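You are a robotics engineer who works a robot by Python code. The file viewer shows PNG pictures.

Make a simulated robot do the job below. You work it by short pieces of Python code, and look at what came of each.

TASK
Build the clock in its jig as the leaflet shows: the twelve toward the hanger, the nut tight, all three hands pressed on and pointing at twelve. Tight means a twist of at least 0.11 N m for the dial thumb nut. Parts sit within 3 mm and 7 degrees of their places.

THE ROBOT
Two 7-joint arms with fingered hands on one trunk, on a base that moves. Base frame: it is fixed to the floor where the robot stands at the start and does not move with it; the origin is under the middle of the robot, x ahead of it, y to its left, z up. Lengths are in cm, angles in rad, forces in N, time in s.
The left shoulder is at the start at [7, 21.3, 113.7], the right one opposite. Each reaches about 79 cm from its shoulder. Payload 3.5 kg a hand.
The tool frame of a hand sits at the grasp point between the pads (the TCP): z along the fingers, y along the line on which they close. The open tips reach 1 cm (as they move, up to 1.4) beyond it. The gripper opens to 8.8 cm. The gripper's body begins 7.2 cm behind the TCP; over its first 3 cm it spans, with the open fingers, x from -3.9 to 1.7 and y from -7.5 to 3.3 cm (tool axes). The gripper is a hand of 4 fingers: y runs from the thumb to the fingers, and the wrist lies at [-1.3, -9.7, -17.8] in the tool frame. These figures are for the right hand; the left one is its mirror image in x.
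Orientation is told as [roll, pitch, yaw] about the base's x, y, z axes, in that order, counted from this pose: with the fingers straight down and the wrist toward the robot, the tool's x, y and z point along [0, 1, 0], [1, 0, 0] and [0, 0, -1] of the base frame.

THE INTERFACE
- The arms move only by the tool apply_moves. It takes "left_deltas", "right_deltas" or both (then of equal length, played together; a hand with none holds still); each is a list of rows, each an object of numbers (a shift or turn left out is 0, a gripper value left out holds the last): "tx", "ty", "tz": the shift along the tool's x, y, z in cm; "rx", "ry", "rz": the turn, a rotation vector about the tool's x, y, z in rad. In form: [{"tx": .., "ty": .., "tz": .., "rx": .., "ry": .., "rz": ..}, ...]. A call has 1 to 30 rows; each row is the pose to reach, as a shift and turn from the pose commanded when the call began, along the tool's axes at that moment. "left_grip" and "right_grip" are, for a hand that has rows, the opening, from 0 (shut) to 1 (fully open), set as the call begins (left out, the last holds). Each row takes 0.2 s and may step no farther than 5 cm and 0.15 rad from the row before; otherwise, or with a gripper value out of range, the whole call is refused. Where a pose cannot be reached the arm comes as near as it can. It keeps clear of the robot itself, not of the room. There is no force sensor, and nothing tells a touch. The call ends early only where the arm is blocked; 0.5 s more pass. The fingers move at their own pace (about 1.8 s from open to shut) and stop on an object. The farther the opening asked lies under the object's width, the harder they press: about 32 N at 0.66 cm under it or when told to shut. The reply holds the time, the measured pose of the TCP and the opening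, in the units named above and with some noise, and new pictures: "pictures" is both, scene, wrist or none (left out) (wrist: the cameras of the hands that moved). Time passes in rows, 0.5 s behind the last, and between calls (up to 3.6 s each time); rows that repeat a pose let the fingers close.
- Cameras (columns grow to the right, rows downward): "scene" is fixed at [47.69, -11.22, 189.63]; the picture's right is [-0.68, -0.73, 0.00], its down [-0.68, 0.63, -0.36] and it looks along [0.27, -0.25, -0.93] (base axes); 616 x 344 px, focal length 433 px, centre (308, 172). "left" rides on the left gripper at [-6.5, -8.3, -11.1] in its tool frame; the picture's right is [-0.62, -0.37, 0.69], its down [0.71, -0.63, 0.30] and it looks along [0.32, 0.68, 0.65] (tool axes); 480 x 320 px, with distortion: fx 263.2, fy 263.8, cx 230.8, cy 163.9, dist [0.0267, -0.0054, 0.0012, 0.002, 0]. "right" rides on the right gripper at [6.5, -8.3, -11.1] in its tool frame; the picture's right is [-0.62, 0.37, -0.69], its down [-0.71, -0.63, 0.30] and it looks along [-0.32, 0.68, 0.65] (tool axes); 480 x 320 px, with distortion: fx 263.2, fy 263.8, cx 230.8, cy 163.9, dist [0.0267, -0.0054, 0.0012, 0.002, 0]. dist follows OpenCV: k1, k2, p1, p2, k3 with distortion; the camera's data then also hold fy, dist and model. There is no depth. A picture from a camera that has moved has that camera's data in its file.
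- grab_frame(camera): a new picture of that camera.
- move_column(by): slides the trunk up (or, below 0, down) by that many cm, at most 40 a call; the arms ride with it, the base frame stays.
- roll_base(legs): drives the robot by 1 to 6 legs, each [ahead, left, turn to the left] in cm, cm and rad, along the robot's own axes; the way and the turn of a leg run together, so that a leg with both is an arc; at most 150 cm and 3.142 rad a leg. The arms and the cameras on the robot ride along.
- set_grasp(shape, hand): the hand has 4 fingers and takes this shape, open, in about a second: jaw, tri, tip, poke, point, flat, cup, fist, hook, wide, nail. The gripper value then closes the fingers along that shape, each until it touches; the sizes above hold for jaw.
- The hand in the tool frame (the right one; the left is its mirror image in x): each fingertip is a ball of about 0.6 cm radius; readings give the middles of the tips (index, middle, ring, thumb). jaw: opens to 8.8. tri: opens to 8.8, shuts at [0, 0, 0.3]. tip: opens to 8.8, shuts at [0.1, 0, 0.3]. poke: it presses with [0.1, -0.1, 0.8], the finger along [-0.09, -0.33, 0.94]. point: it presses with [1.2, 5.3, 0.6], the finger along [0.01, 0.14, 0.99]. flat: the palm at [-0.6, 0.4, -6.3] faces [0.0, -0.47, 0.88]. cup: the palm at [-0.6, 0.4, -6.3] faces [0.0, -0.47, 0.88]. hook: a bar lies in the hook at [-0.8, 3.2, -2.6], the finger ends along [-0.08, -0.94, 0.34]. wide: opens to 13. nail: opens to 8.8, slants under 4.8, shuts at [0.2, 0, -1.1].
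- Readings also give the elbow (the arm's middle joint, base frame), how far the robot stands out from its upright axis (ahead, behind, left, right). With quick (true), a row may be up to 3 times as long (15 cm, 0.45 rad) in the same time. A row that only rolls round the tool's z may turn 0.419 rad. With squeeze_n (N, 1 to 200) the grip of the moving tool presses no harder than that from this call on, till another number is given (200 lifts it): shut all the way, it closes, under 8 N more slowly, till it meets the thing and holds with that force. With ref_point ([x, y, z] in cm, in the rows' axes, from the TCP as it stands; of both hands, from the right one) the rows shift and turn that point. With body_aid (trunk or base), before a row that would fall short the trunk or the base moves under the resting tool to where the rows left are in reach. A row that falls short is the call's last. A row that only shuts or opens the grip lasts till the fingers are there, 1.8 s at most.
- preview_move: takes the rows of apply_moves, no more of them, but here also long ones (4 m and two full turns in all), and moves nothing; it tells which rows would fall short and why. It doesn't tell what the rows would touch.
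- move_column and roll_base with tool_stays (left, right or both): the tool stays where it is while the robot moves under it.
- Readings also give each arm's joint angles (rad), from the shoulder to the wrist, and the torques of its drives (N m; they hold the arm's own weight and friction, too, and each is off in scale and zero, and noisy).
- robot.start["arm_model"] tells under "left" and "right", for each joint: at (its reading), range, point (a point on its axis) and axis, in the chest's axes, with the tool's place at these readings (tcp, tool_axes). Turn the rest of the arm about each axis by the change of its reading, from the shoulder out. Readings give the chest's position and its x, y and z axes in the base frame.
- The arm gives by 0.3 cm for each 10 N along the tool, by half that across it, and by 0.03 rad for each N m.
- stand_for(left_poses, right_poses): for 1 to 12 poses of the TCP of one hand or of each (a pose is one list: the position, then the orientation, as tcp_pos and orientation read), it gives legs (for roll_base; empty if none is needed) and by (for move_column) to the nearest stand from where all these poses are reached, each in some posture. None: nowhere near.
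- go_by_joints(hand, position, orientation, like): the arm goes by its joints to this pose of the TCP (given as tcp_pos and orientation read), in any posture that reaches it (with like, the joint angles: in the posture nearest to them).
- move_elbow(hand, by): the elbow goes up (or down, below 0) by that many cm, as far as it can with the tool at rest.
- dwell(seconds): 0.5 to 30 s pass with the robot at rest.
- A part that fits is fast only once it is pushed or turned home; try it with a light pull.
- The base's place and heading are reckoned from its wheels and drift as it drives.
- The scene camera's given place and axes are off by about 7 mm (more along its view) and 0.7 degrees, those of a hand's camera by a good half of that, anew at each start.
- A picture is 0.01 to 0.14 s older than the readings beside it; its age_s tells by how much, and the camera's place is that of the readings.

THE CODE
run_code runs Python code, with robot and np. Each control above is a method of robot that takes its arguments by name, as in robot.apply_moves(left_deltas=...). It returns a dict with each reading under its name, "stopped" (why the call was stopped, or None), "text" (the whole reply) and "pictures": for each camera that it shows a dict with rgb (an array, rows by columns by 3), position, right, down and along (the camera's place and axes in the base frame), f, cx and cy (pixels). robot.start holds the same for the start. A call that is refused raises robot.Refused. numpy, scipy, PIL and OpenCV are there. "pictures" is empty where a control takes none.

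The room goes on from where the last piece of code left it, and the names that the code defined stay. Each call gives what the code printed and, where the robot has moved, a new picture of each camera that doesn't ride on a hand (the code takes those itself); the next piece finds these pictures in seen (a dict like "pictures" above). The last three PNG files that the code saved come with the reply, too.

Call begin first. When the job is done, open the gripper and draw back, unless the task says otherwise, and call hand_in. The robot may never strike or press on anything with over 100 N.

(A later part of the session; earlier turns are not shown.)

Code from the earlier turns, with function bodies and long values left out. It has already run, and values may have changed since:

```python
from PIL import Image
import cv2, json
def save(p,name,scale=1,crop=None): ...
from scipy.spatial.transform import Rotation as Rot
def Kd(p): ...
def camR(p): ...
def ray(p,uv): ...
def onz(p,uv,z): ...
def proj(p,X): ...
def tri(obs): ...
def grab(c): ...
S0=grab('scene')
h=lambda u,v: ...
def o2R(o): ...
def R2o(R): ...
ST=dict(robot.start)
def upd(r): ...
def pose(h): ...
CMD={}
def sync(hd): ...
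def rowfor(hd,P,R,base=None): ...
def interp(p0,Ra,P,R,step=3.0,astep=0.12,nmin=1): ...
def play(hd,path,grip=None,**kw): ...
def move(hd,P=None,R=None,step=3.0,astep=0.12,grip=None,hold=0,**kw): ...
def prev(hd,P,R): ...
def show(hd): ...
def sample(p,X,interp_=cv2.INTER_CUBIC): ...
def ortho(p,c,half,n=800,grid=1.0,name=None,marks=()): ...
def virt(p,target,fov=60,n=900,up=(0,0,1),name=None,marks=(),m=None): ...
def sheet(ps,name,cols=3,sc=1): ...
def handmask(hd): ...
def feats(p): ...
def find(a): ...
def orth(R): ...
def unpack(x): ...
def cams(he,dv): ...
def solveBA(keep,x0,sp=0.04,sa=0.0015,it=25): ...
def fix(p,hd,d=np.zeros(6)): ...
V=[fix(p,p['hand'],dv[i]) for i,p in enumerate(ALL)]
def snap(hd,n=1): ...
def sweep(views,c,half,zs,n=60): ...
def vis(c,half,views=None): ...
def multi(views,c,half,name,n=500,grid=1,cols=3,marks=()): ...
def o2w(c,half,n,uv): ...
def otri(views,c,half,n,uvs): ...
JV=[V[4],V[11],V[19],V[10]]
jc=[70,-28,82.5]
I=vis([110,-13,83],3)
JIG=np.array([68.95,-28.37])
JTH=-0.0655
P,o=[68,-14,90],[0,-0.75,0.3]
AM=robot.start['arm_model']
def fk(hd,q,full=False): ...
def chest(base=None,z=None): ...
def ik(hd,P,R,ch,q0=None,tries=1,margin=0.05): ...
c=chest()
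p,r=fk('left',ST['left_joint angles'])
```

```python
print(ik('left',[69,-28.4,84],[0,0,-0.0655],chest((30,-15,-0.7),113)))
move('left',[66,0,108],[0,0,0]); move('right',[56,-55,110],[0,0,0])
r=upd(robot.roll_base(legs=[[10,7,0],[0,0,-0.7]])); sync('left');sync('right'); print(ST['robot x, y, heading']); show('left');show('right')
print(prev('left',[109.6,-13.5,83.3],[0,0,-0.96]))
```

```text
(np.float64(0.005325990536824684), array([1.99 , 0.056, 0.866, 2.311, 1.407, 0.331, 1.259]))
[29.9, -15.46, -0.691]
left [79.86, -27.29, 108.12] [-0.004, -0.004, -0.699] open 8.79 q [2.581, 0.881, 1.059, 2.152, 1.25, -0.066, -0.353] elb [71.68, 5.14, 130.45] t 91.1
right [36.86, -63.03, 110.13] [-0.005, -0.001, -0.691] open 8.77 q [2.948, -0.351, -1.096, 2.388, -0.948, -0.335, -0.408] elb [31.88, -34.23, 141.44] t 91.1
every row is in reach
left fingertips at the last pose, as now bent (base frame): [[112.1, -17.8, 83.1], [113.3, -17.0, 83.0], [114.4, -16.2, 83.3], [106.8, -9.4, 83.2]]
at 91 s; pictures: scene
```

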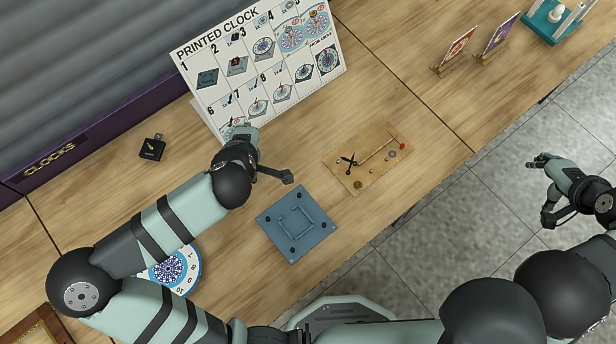

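```python
move('left',[90,-12,100],[0,0,-0.7]); move('left',[105,-6,91],[0,0,-0.5],hold=1); show('left'); A=snap('left',2)
move('left',[109,-10.5,91],[0,0,-0.96],hold=1); show('left'); B=snap('left',2)
sheet([A,B],'a.png',2,1.5)
multi([A,B],[109.5,-13.5,83.55],5,'b.png',700,1,2)
```

```text
left [105.3, -6.03, 90.99] [0.002, 0.004, -0.5] open 8.79 q [2.258, 1.278, 0.648, 1.34, 0.73, -0.077, -1.279] elb [73.9, 11.99, 118.66] t 95.7
left [109.05, -10.41, 91.1] [0.002, 0.001, -0.965] open 8.79 q [1.951, 0.988, 0.628, 0.841, 0.435, -0.677, -1.515] elb [77.32, 4.08, 117.94] t 97.7
at 98 s; pictures: scene, a.png, b.png
```

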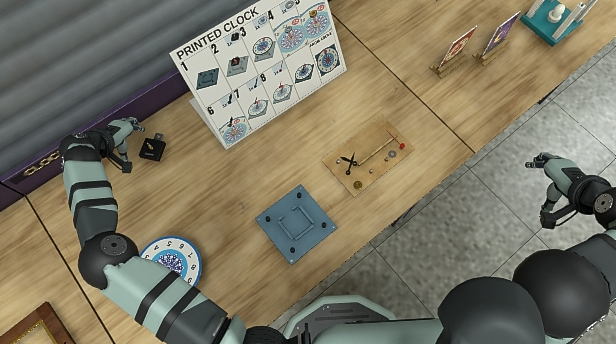

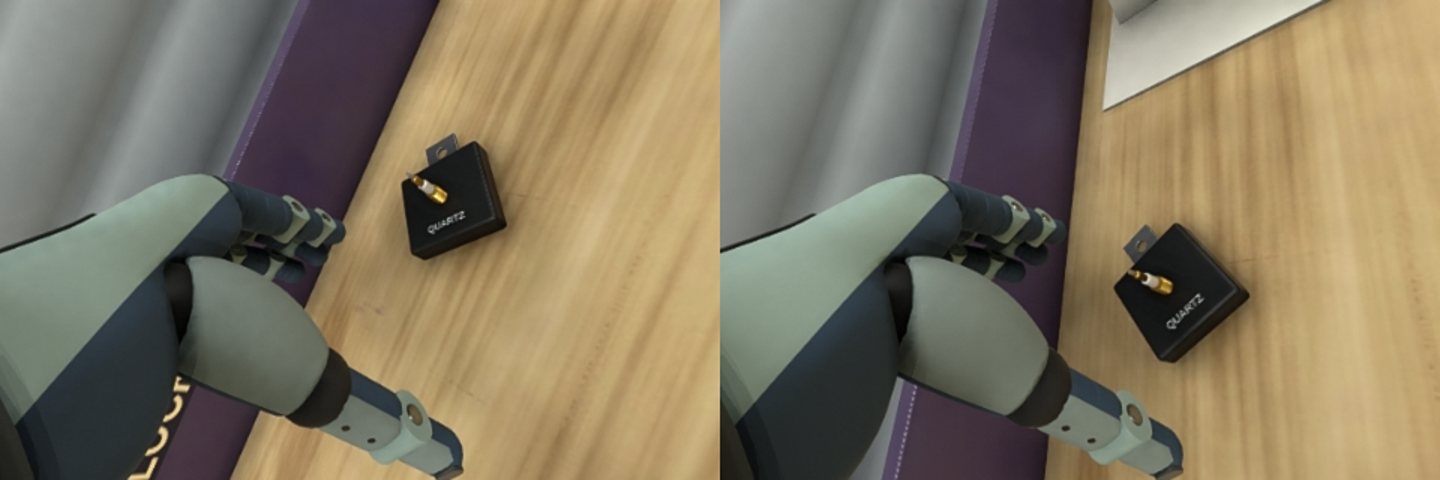

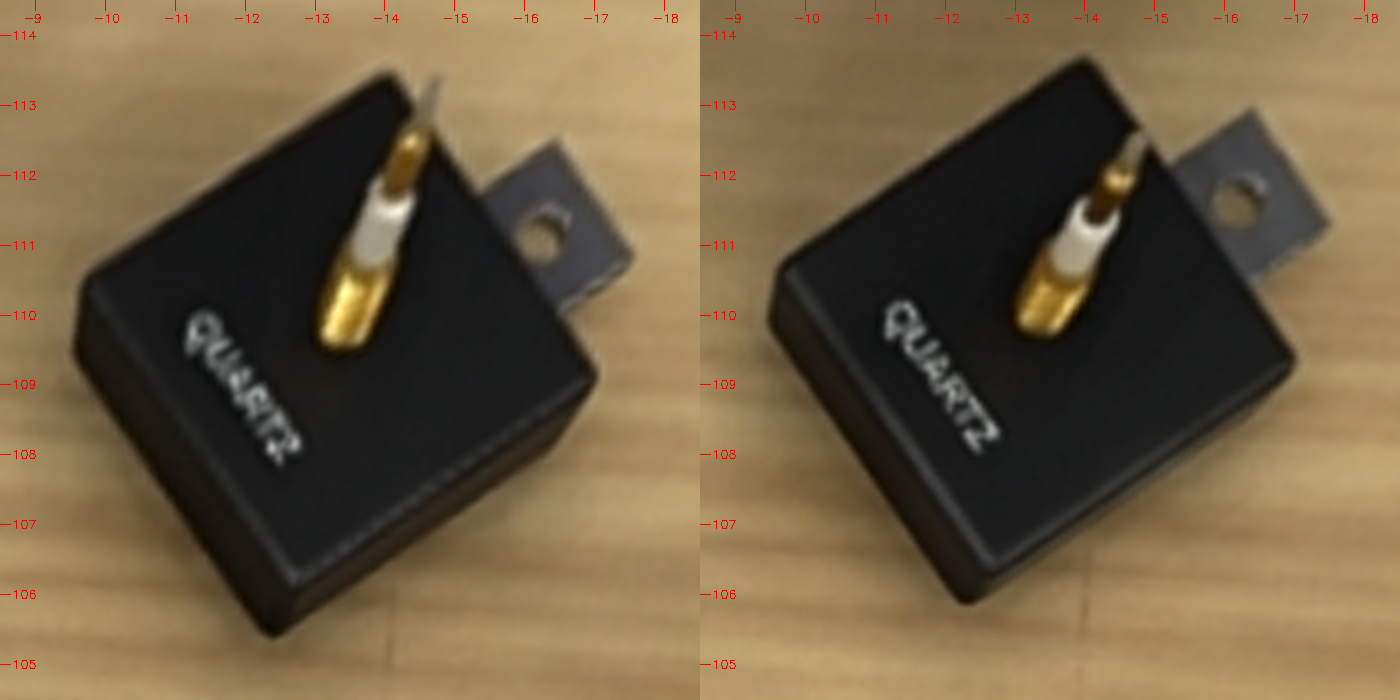

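```python
print(sweep([A,B],[105,-19,82],3,np.arange(80.5,84,0.05)),sweep([A,B],[109,-12,83.5],1.2,np.arange(82,85,0.05)))
for p in (A,B): print(p['position'],p['tcp'][0],R2o(p['tcp'][1]))
yaw=-0.955; Rm=o2R([0,0,yaw]); MC=np.array([110.0,-13.35,0])
G=MC-Rm[:,0]*0.5
move('left',[G[0],G[1],88.5],Rm,hold=2); show('left'); C=snap('left',2)
multi([B,C],[109.5,-13.5,83.55],6,'b.png',700,1,2); save(C,'a.png',2)
print(sweep([B,C],[105,-19,82],3,np.arange(80.5,84,0.05)),sweep([B,C],[109,-12,83.5],1.2,np.arange(82,85,0.05)))
```

```text
(np.float64(81.2), np.float64(0.98)) (np.float64(82.85), np.float64(0.88))
[ 94.969  -7.577 101.972] [105.32  -6.03  90.99] [ 0.002  0.004 -0.5  ]
[ 99.303  -7.037 101.942] [109.07 -10.44  91.05] [ 0.003  0.003 -0.964]
left [109.68, -13.47, 88.47] [0.0, 0.003, -0.953] open 8.79 q [1.819, 0.911, 0.684, 0.77, 0.365, -0.66, -1.435] elb [78.22, 1.57, 116.35] t 99.1
(np.float64(81.95), np.float64(0.99)) (np.float64(83.45), np.float64(0.83))
at 100 s; pictures: scene, b.png, a.png
```

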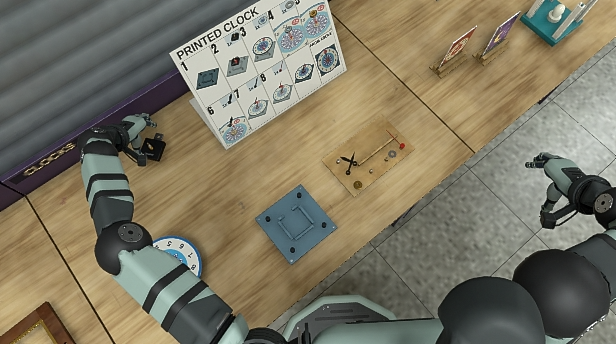

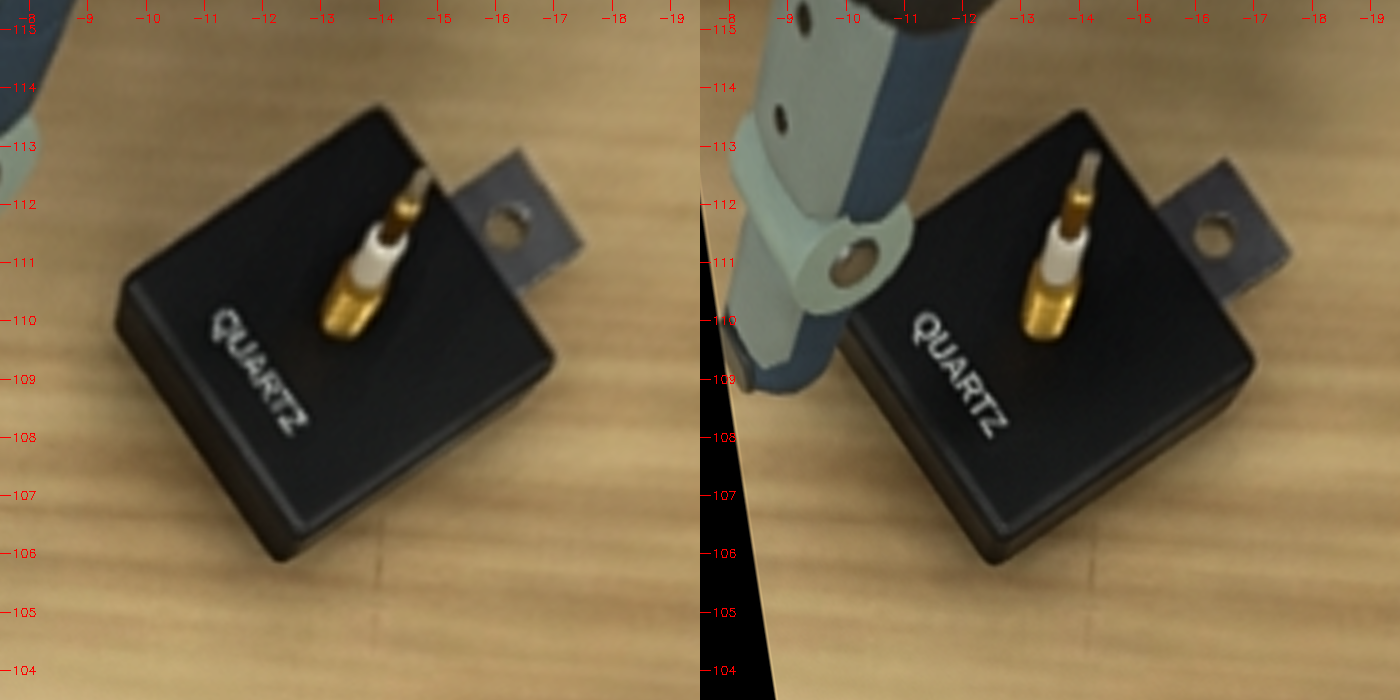

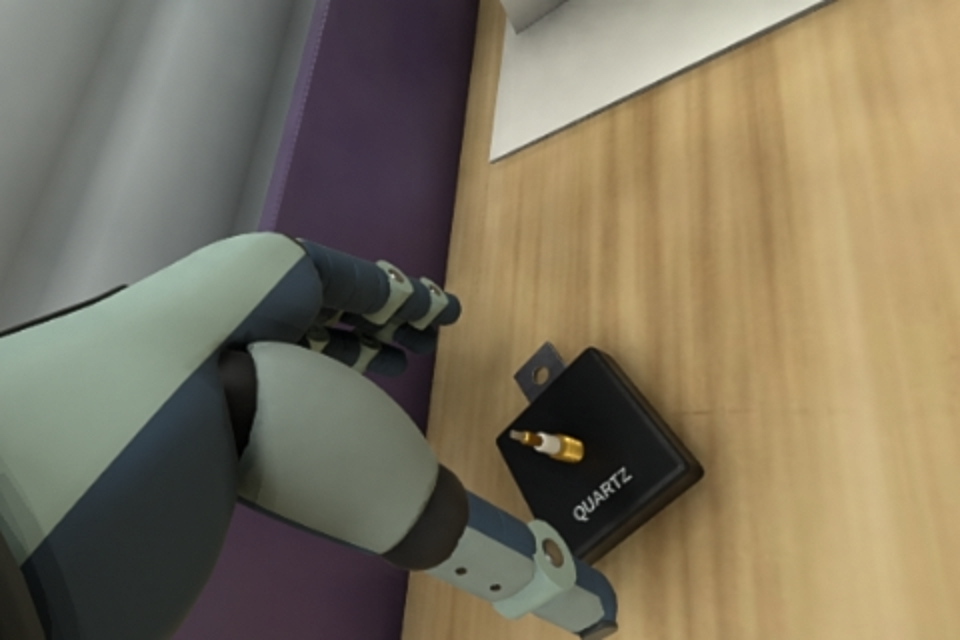

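```python
print('hanger hole',otri([B,C],[109.5,-13.5,83.55],6,700,[(507,229),(513,235)]),otri([B,C],[109.5,-13.5,83.55],6,700,[(520,149),(525,159)]))
print('tip',otri([B,C],[109.5,-13.5,83.55],6,700,[(420,175),(392,156)]))
def grip(hd,g,n=1,**kw):
    return play(hd,[CMD[hd]]*n,g,**kw)
for g in [0.85,0.75,0.64]:
    grip('left',g,3); print(g,ST['left_opening'],ST['left_fingertips'])
grip('left',0.88,3);print(ST['left_opening'],ST['left_fingertips'])
```

```text
hanger hole (array([112.242, -16.709,  82.516]), [0.02, 0.02]) (array([113.764, -16.994,  82.386]), [0.04, 0.04])
tip (array([110.409, -13.497,  86.477]), [0.01, 0.01])
0.85 7.53 [[-0.52, 4.35, 0.24], [0.87, 4.29, 0.33], [2.29, 4.42, 0.0], [0.01, -4.31, 0.23]]
0.75 6.63 [[-0.51, 3.78, 0.45], [0.82, 3.9, 0.24], [2.23, 3.96, -0.03], [0.0, -3.85, 0.27]]
0.64 5.82 [[-0.51, 3.48, 0.41], [0.92, 3.41, 0.32], [2.28, 3.55, 0.02], [-0.06, -3.46, 0.34]]
7.93 [[-0.48, 4.52, 0.4], [0.92, 4.53, 0.33], [2.3, 4.53, -0.01], [0.03, -4.57, 0.36]]
at 104 s; pictures: scene
```

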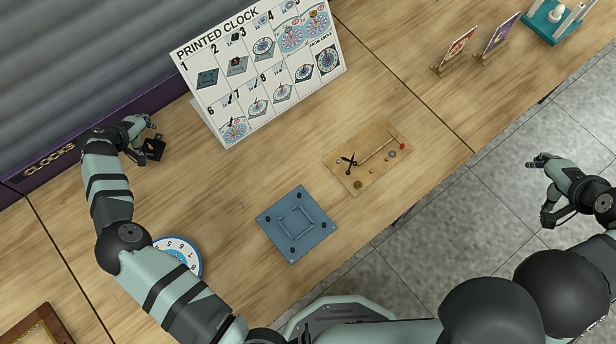

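```python
MC=np.array([110.0,-13.4,0]); G=MC-Rm[:,0]*0.4
move('left',[G[0],G[1],83.5],Rm,step=1.0,hold=2); show('left')
grip('left',0,8,squeeze_n=15); print(ST['left_opening'],ST['left_fingertips']); D0=snap('left')
move('left',[G[0],G[1],87.5],Rm,step=0.8,hold=1); show('left'); D=snap('left',2); print(ST['left_fingertips'])
sheet([D0,D],'a.png',2,1.5)
```

```text
left [109.81, -13.29, 83.56] [0.002, 0.003, -0.953] open 7.93 q [1.642, 0.883, 0.733, 0.681, 0.243, -0.656, -1.391] elb [78.59, 0.54, 112.79] t 106.1
5.14 [[-0.52, 2.83, 0.26], [0.93, 2.73, 0.37], [2.25, 2.76, -0.05], [0.05, -3.52, 0.3]]
left [109.76, -13.59, 87.58] [0.003, 0.004, -0.952] open 5.14 q [1.798, 0.906, 0.67, 0.764, 0.325, -0.656, -1.408] elb [78.15, 1.2, 115.83] t 110.8
[[-0.52, 2.83, 0.26], [0.93, 2.73, 0.37], [2.25, 2.76, -0.05], [0.03, -3.58, 0.33]]
at 111 s; pictures: scene, a.png
```

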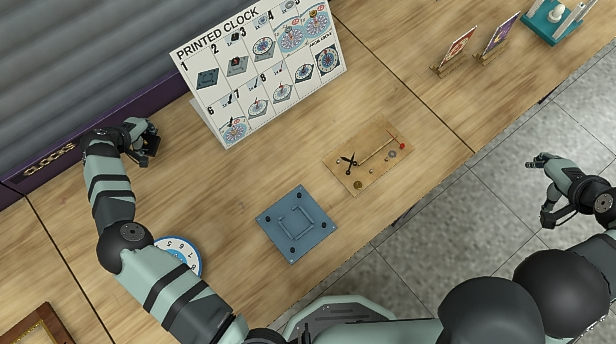

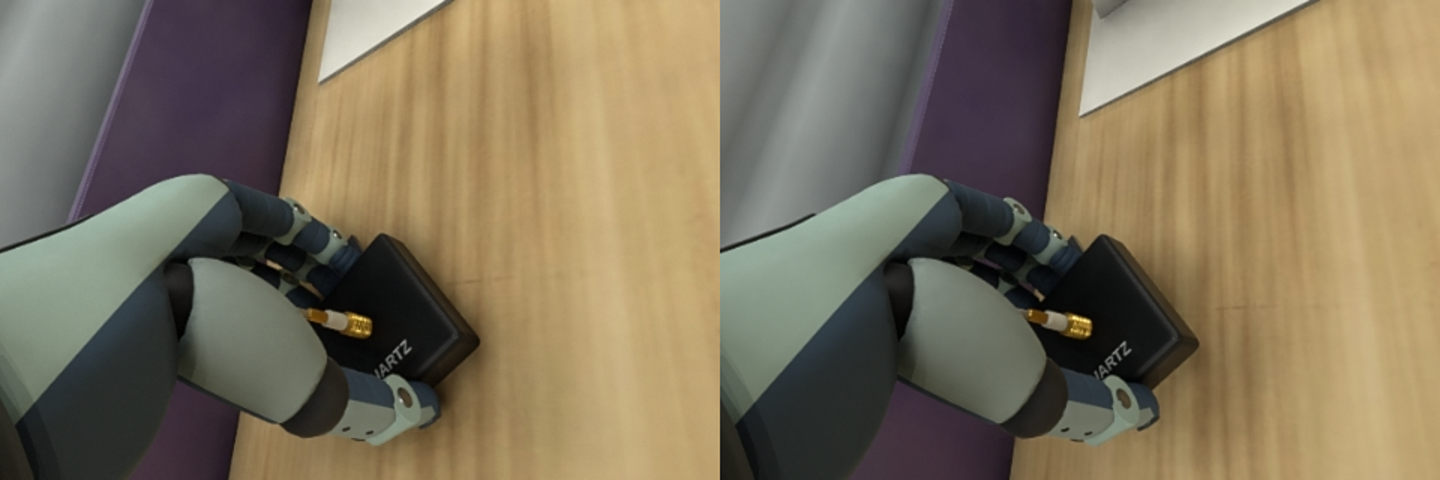

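```python
move('left',[107,-11,94],Rm,step=2); move('left',[80,-16,100],[0,0,-0.7],step=2.5); show('left')
r=upd(robot.roll_base(legs=[[0,0,0.625],[-7,0,0]])); sync('left');sync('right'); print(ST['robot x, y, heading']); show('left');show('right')
D=snap('left'); save(D,'a.png',2)
```

```text
left [79.91, -15.99, 100.09] [0.002, -0.003, -0.701] open 5.14 q [2.768, 1.389, 0.808, 2.452, 1.353, 0.108, -0.564] elb [70.63, 16.02, 119.82] t 115.5
[22.72, -14.68, -0.053]
left [63.41, 14.2, 99.98] [0.0, 0.001, -0.062] open 5.13 q [2.766, 1.388, 0.806, 2.45, 1.351, 0.108, -0.567] elb [36.88, 34.33, 119.95] t 118.8
right [56.85, -49.08, 110.11] [-0.004, 0.0, -0.053] open 8.77 q [2.943, -0.349, -1.093, 2.388, -0.946, -0.328, -0.407] elb [36.13, -29.08, 141.57] t 118.8
at 119 s; pictures: scene, a.png
```

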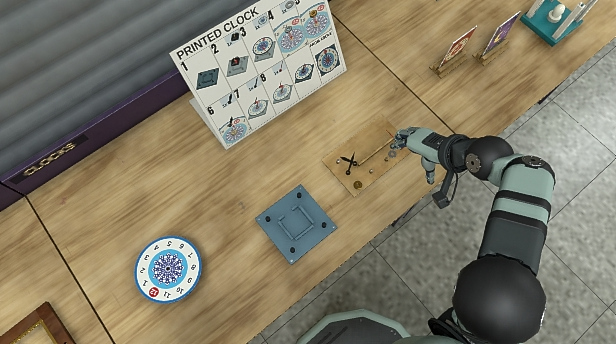

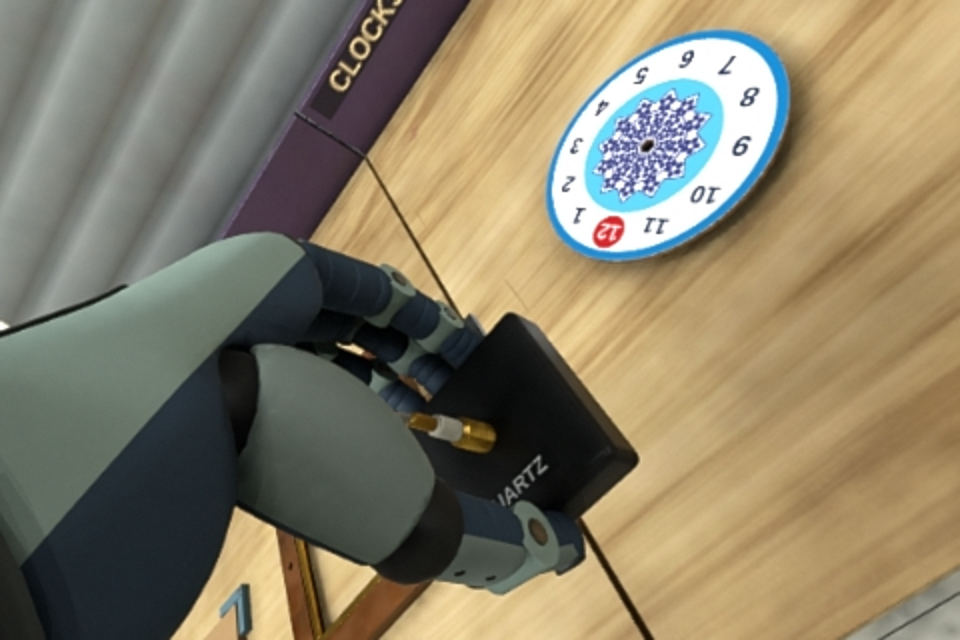

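```python
Rj=o2R([0,0,JTH])
move('left',[69,-10,95],Rj,step=3); move('left',[69.3,-28.8,88],Rj,step=2.5,hold=2); show('left')
print(prev('right',[72,-46,91],[0,0,1.0]))
move('right',[68,-50,100],[0,0,0.5]);move('right',[72,-46,91],[0,0,1.0],hold=1); show('right')
A=snap('left',2);B=snap('right',2); sheet([A,B],'a.png',2,1.5)
multi([A,B],[69,-28.4,83.45],8,'b.png',700,1,2,marks=[(73.64,-33.7),(74.28,-23.72),(71.505,-32.218),(65.832,-31.852),(71.988,-24.923),(65.095,-30.999)])
```

```text
left [69.38, -28.73, 88.02] [0.003, -0.002, -0.063] open 4.79 q [1.993, -0.347, 1.054, 1.527, 1.121, 0.195, 0.305] elb [55.61, -7.69, 123.58] t 124.7
every row is in reach
right fingertips at the last pose, as now bent (base frame): [[74.3, -41.7, 90.9], [75.5, -42.4, 90.8], [76.7, -43.1, 91.1], [69.4, -50.3, 90.9]]
right [72.11, -45.96, 90.96] [0.004, -0.002, 1.0] open 8.77 q [2.19, 0.176, -0.607, 1.588, -1.127, -0.305, -0.984] elb [53.05, -44.52, 128.43] t 129.1
at 130 s; pictures: scene, a.png, b.png
```

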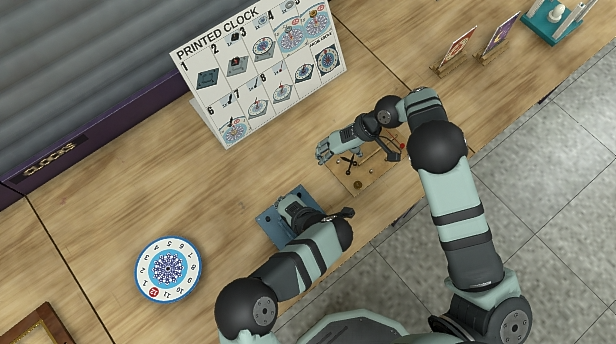

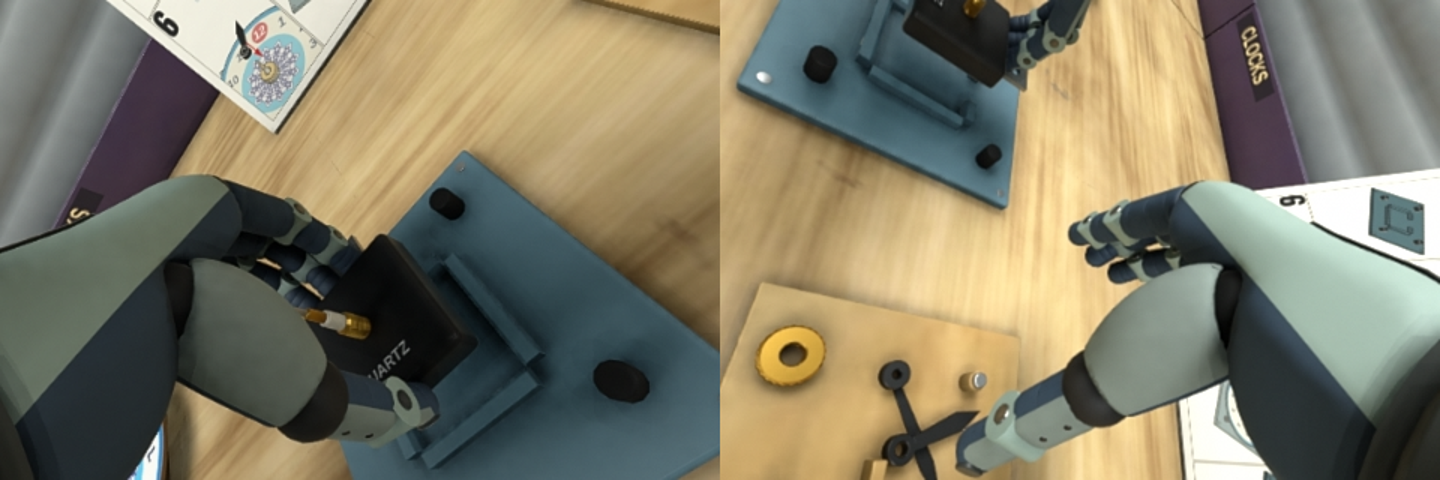

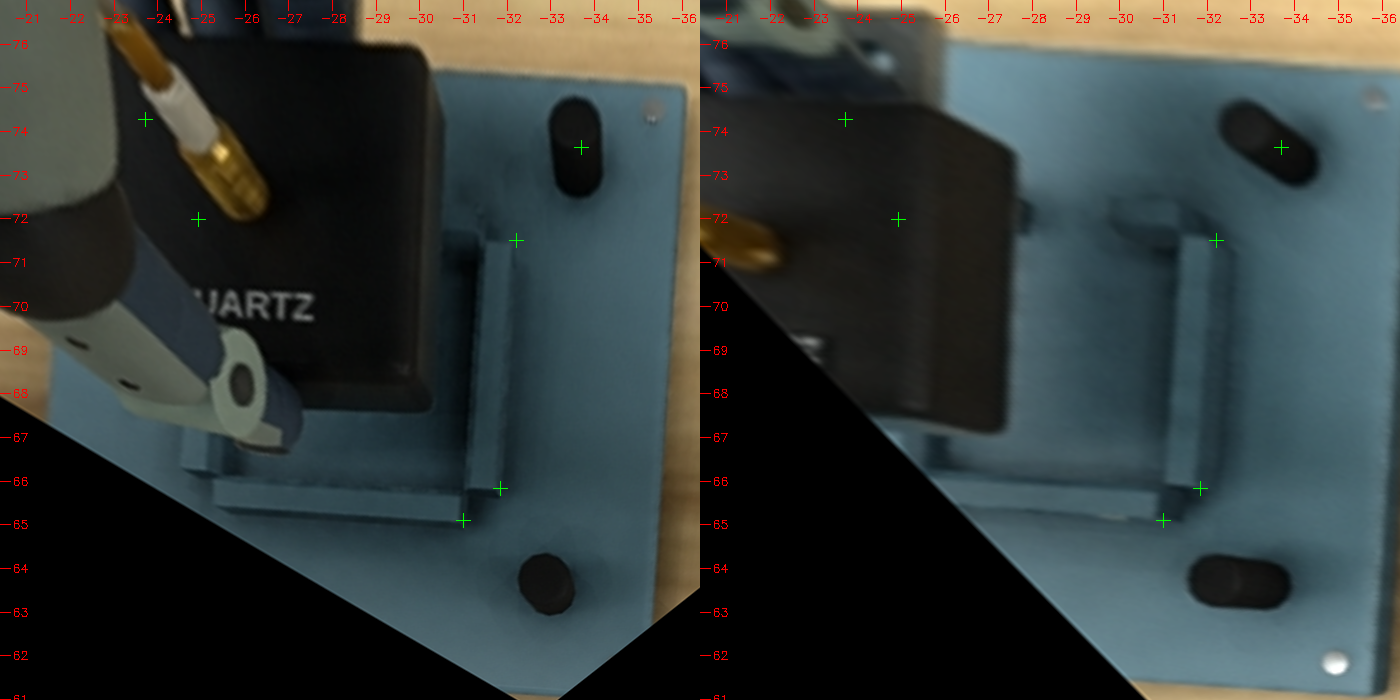

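```python
print(ST['left_fingertips'],ST['left_opening'])
def drawpts(p,lines,sc=3,crop=None,col=(0,255,0)):
    im=cv2.resize(p['rgb'],None,fx=sc,fy=sc,interpolation=cv2.INTER_CUBIC)
    for L in lines:
        uv=(np.atleast_2d(proj(p,L))+0.5)*sc-0.5
        if len(uv)==1: cv2.drawMarker(im,tuple(uv[0].round().astype(int)),col,cv2.MARKER_CROSS,10,1)
        else: cv2.polylines(im,[(uv*16).round().astype(np.int32)],False,col,1,cv2.LINE_AA,4)
    if crop is not None:
        c,w=crop; uv=(proj(p,c)+0.5)*sc; im=cv2.getRectSubPix(im,(w,w),(float(uv[0]),float(uv[1])))
    return im
def box(c,th,hw,z0,z1):
    Rz=Rot.from_euler('z',th).as_matrix(); L=[]
    q=[np.array([c[0],c[1],0])+Rz@np.array([a*hw,b*hw,0]) for a,b in[(1,1),(1,-1),(-1,-1),(-1,1),(1,1)]]
    for z in(z0,z1):L.append([x+[0,0,z] for x in q])
    for x in q[:4]:L.append([x+[0,0,z0],x+[0,0,z1]])
    return L
def circ(c,r,n=40): 
    t=np.linspace(0,2*np.pi,n+1); return np.c_[c[0]+r*np.cos(t),c[1]+r*np.sin(t),np.full(n+1,c[2])]
tp,tR=A['tcp']; mc=tp+tR@np.array([0.4,-0.35,0])
L=box(mc,JTH,2.8,tp[2]-1.55,tp[2]+0.05)+[[mc,mc+[0,0,3]]]
sheet([drawpts(A,L,4,(mc,700)),drawpts(B,L,4,(mc-[0,0,2],700))],'a.png',2)
sheet([D0['rgb'][120:320,180:380],D['rgb'][120:320,180:380],A['rgb'][120:320,180:380]],'b.png',3,2.5)
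```

```text
[[-0.51, 2.67, 0.3], [0.85, 2.68, 0.36], [2.25, 2.76, -0.05], [0.04, -3.64, 0.19]] 4.79
at 130 s; pictures: a.png, b.png
```

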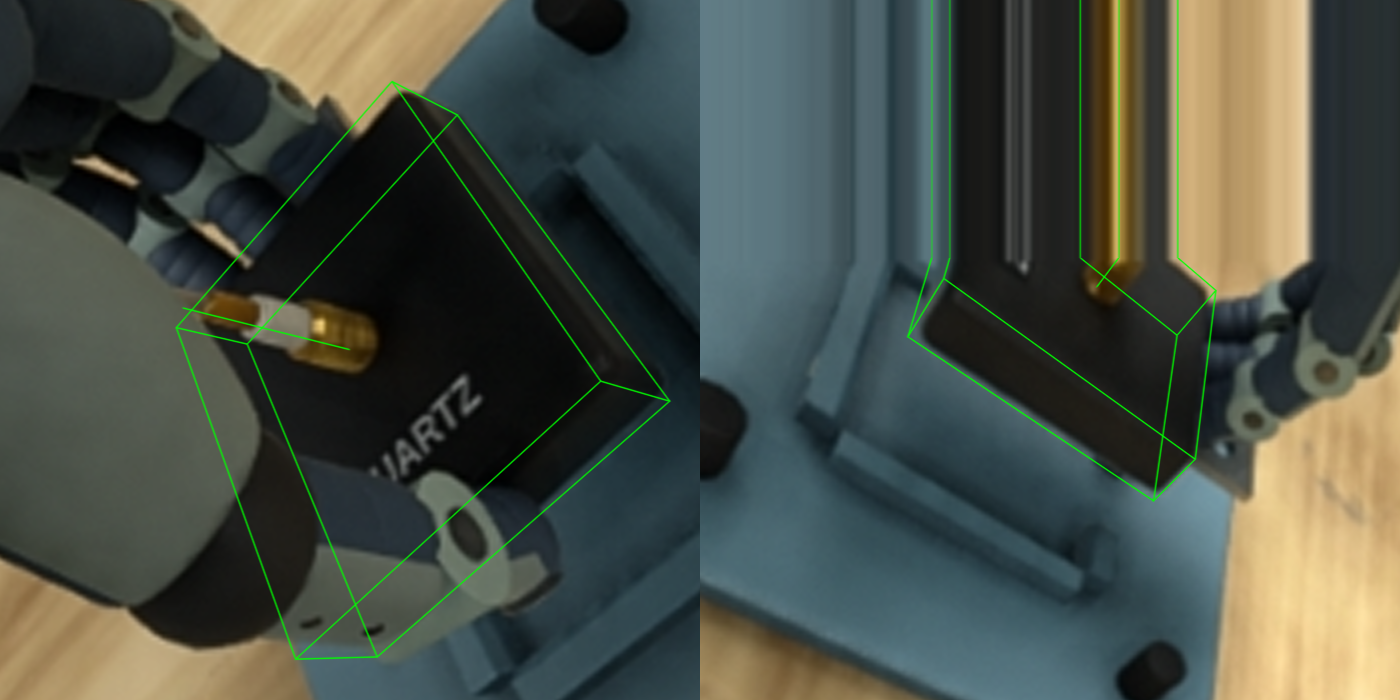

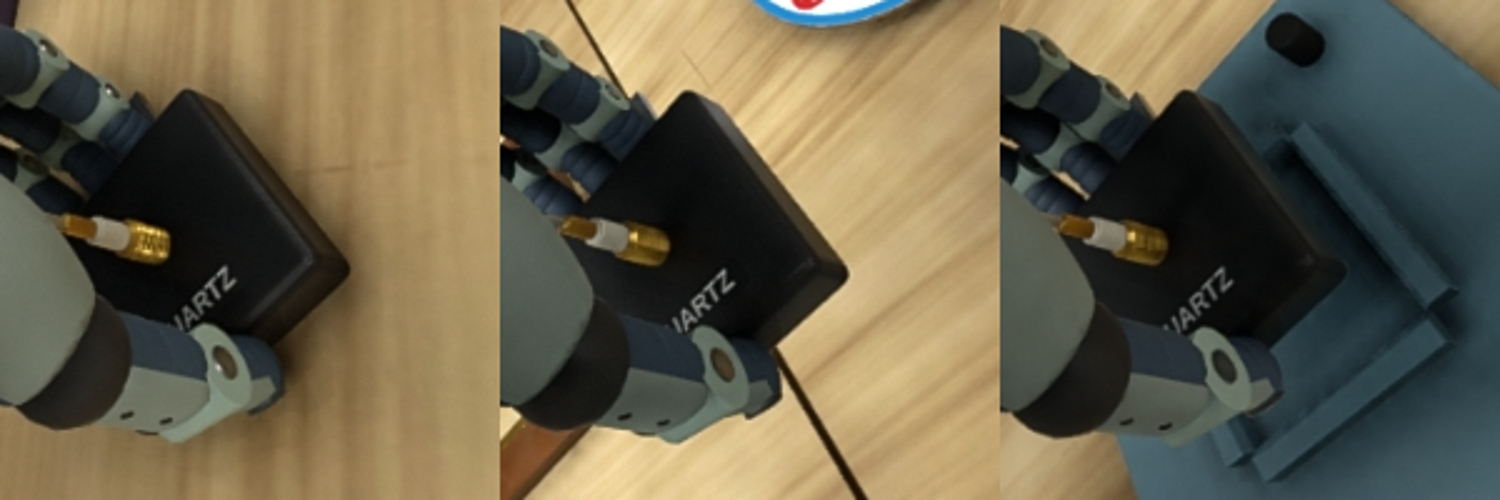

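```python
print(mc,CMD['left'][0])
move('left',[69.22,-28.8,85.4],Rj,step=0.8,hold=2); show('left')
A=snap('left',2);B=snap('right',2)
def jigl(c,th):
    L=box(c,th,3.05,83.45,83.45)[:1]+box(c,th,3.65,83.45,83.45)[:1]
    Rz=Rot.from_euler('z',th).as_matrix()
    for a in(-5,5):
        for b in(-5,5): L.append(circ(np.array([c[0],c[1],84.24])+Rz@[a,b,0],0.6))
    return L
tp,tR=A['tcp']; mc=tp+tR@np.array([0.4,-0.3,0]); print(mc)
L=box(mc,JTH,2.8,tp[2]-1.55,tp[2]+0.05)+jigl(JIG,JTH)
sheet([drawpts(A,L,4,(mc-[0,2,2],800)),drawpts(B,L,4,(mc-[0,2,2],800))],'a.png',2)
sheet([drawpts(A,[],4,(mc-[0,2,2],800)),drawpts(B,[],4,(mc-[0,2,2],800))],'b.png',2)
```

```text
[ 69.046 -28.359  87.98 ] [ 69.3 -28.8  88. ]
left [69.12, -28.85, 85.36] [0.001, -0.002, -0.063] open 4.79 q [1.904, -0.353, 1.047, 1.501, 1.136, 0.271, 0.293] elb [56.37, -7.55, 121.36] t 131.3
[ 68.846 -28.422  85.351]
at 132 s; pictures: scene, a.png, b.png
```

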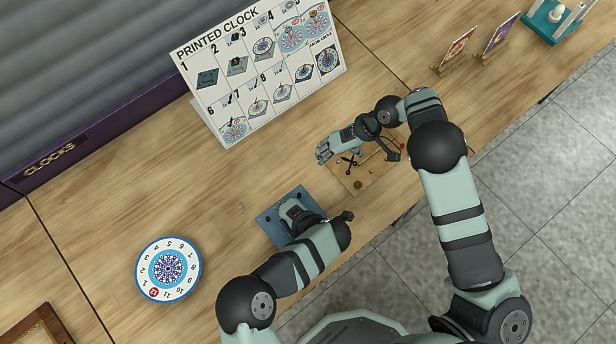

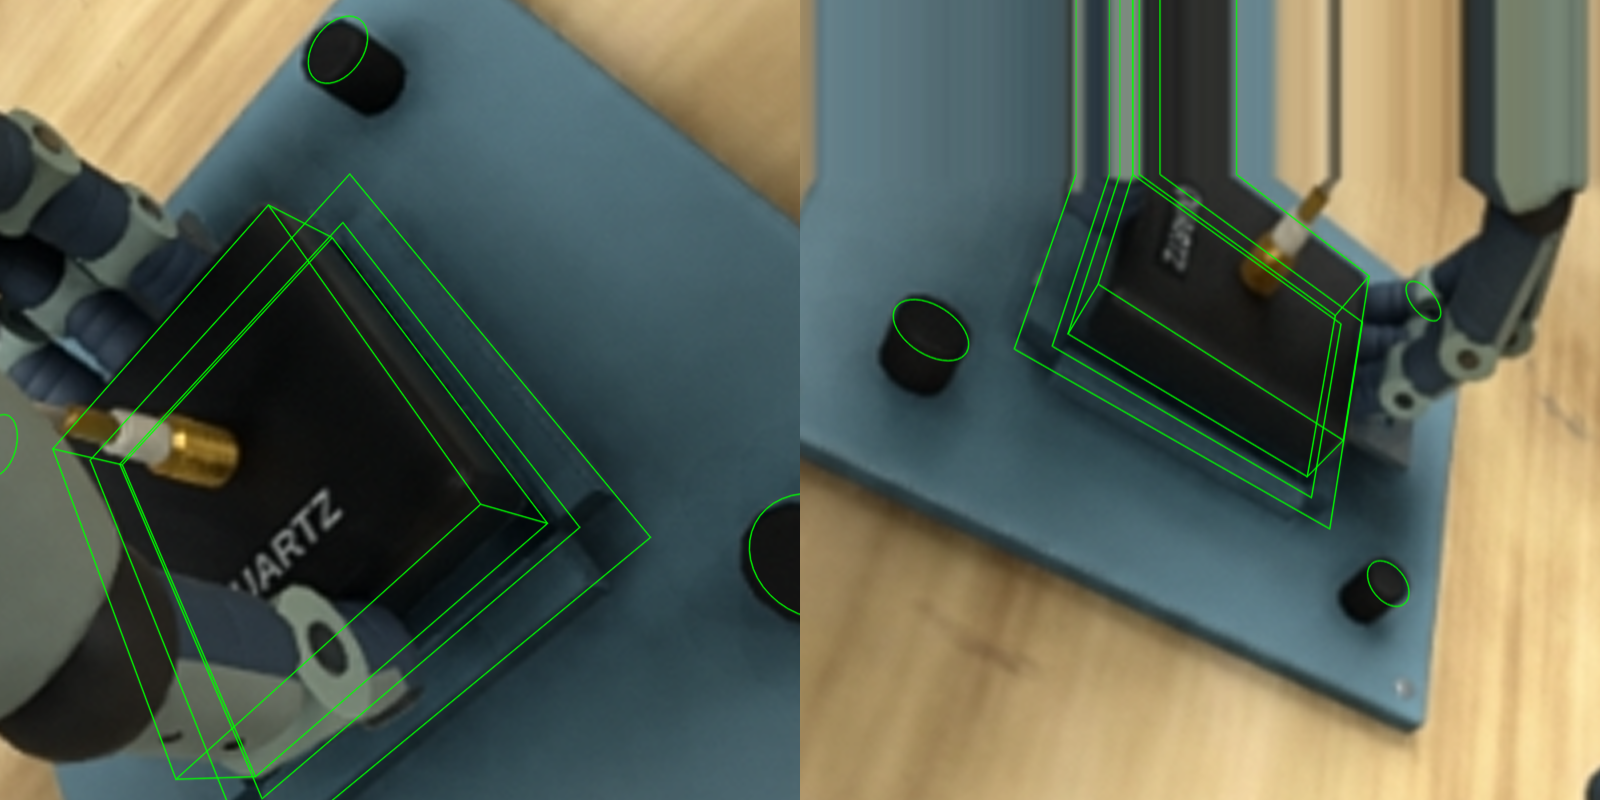

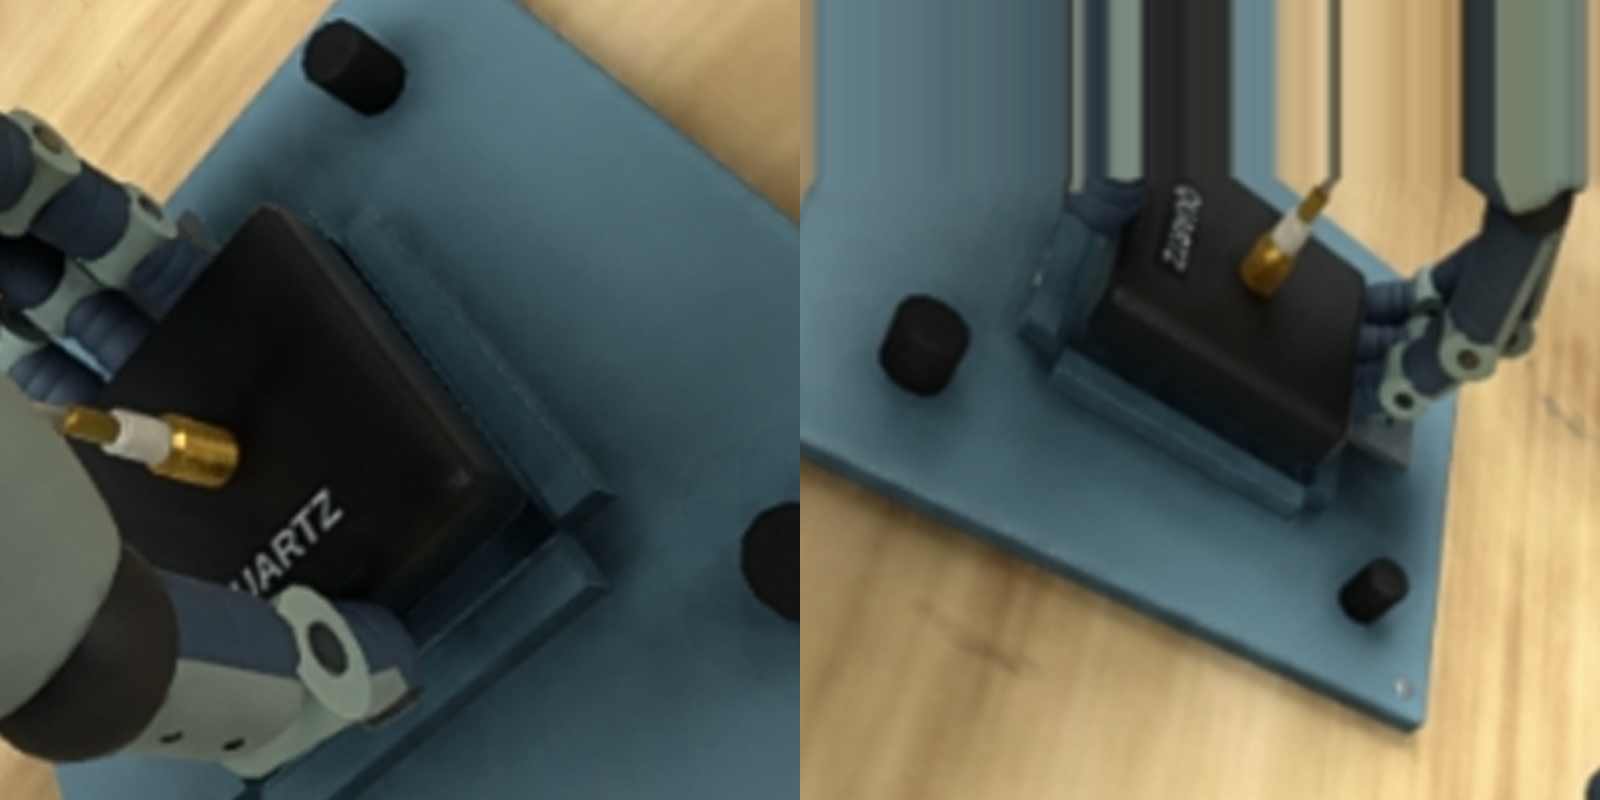

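```python
move('left',[69.24,-28.68,84.45],Rj,step=0.3,hold=2); show('left')
A=snap('left')
grip('left',0.8,5); move('left',[69.24,-28.68,91],Rj,step=1.5,hold=1); 
A2=snap('left',2);B=snap('right',2)
L=box(JIG+[0,0.08],JTH,2.8,82.75,84.35)
c=[69,-29,83.5]
sheet([drawpts(A,[],3,(c,600)),drawpts(A2,[],4,(c,600)),drawpts(B,[],4,(c,600)),drawpts(A2,L,4,(c,600))],'a.png',2)
```

```text
left [69.28, -28.64, 84.49] [0.001, -0.002, -0.063] open 4.82 q [1.866, -0.346, 1.044, 1.492, 1.138, 0.302, 0.281] elb [56.64, -7.54, 120.1] t 133.6
at 139 s; pictures: scene, a.png
```

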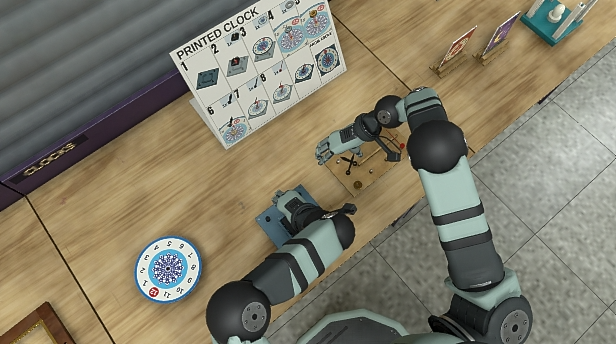

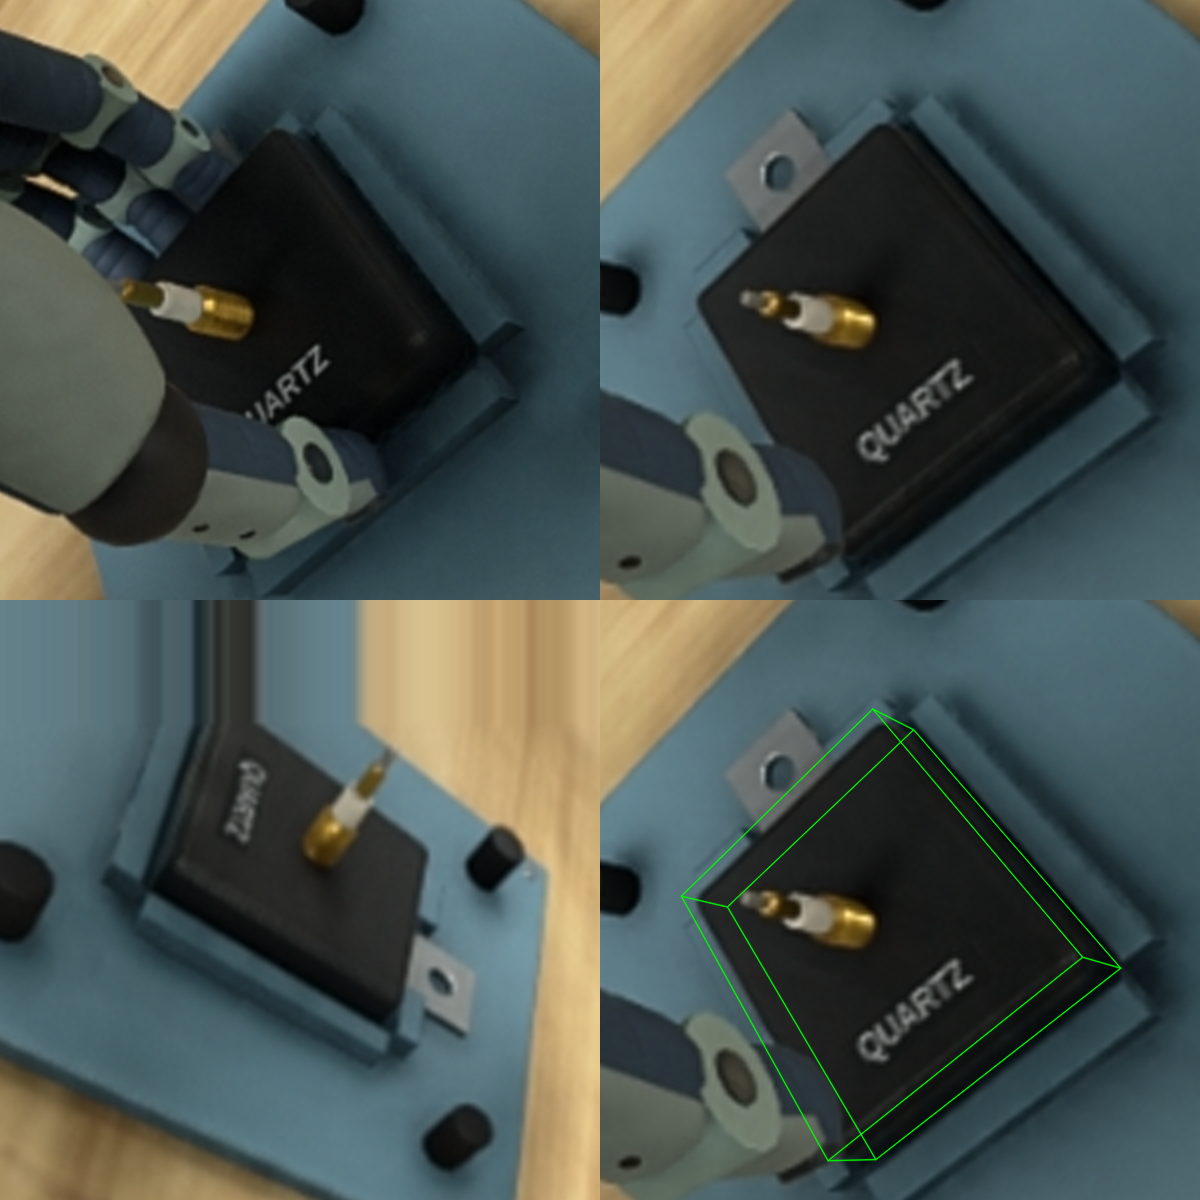

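```python
move('left',[69,-20,98],Rj); move('left',[68,0,100],Rj)
for P,o in [([72,-36,88],[0,-0.6,0.7]),([72,-36,88],[0,-0.5,0.9]),([73,-34,89],[0,-0.6,1.0]),([74,-33,88],[0,-0.4,0.8])]:
    print(P,o,prev('right',P,o)[:300])
```

```text
[72, -36, 88] [0, -0.6, 0.7] every row is in reach
right fingertips at the last pose, as now bent (base frame): [[74.9, -33.1, 90.7], [76.0, -34.0, 90.6], [76.7, -35.2, 90.9], [69.0, -38.7, 85.2]]
[72, -36, 88] [0, -0.5, 0.9] every row is in reach
right fingertips at the last pose, as now bent (base frame): [[74.4, -32.4, 90.2], [75.6, -33.1, 90.2], [76.6, -34.1, 90.5], [69.4, -39.5, 85.6]]
[73, -34, 89] [0, -0.6, 1.0] every row is in reach
right fingertips at the last pose, as now bent (base frame): [[74.9, -30.3, 91.7], [76.2, -31.0, 91.7], [77.3, -31.9, 91.9], [70.9, -37.5, 86.2]]
[74, -33, 88] [0, -0.4, 0.8] every row is in reach
right fingertips at the last pose, as now bent (base frame): [[76.9, -29.5, 89.8], [78.0, -30.4, 89.8], [78.9, -31.4, 90.0], [70.9, -36.4, 86.0]]
at 142 s; pictures: scene
```

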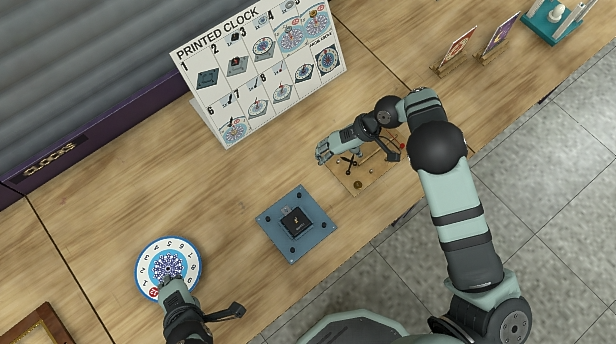

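```python
move('right',[73,-38,93],[0,-0.6,1.0]); move('right',[74,-33,89],[0,-0.6,1.0],hold=2); A=snap('right',3); show('right')
move('right',[74,-33,93],[0,-0.5,0.5]); move('right',[76,-33,88.5],[0,-0.5,0.2],hold=2); B=snap('right',3); show('right')
sheet([A,B],'a.png',2,1.5)
def side(p,c,half,n=700,name=None,grid=0.5):
    """view on the vertical plane through c that faces the camera"""
    a=np.array(c)-p['position'];a[2]=0;a/=np.linalg.norm(a);r=np.array([a[1],-a[0],0])
    s=np.linspace(-half,half,n);X=np.array(c)+s[None,:,None]*r-s[:,None,None]*np.array([0,0,1.])
    im=sample(p,X).copy()
    for z in np.arange(np.ceil((c[2]-half)/grid)*grid,c[2]+half,grid):
        v=int(round((c[2]+half-z)/2/half*(n-1)));cv2.line(im,(0,v),(12,v),(255,0,0),1);cv2.putText(im,f'{z:g}',(14,v+4),0,0.45,(255,0,0),1)
    for t in np.arange(-np.floor(half/grid)*grid,half,grid):
        u=int(round((t+half)/2/half*(n-1)));cv2.line(im,(u,0),(u,12),(255,0,0),1);cv2.putText(im,f'{t:g}',(u-8,26),0,0.45,(255,0,0),1)
    if name: Image.fromarray(im).save(name)
    return im
sheet([side(p,[68.95,-28.3,85.8],2.2) for p in (A,B)],'b.png',2); print(A['position'],B['position'])
```

```text
right [74.11, -32.88, 89.12] [0.003, -0.599, 0.996] open 8.77 q [1.974, 0.473, -0.11, 1.679, -1.171, -0.061, -1.328] elb [53.28, -51.43, 121.47] t 145.6
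right [76.16, -33.13, 88.65] [0.001, -0.496, 0.197] open 8.77 q [2.143, 0.269, 0.044, 2.112, -0.574, 0.944, -0.852] elb [53.57, -45.68, 126.94] t 148.8
[ 61.454 -40.637  93.842] [ 62.293 -29.074  94.794]
at 149 s; pictures: scene, a.png, b.png
```

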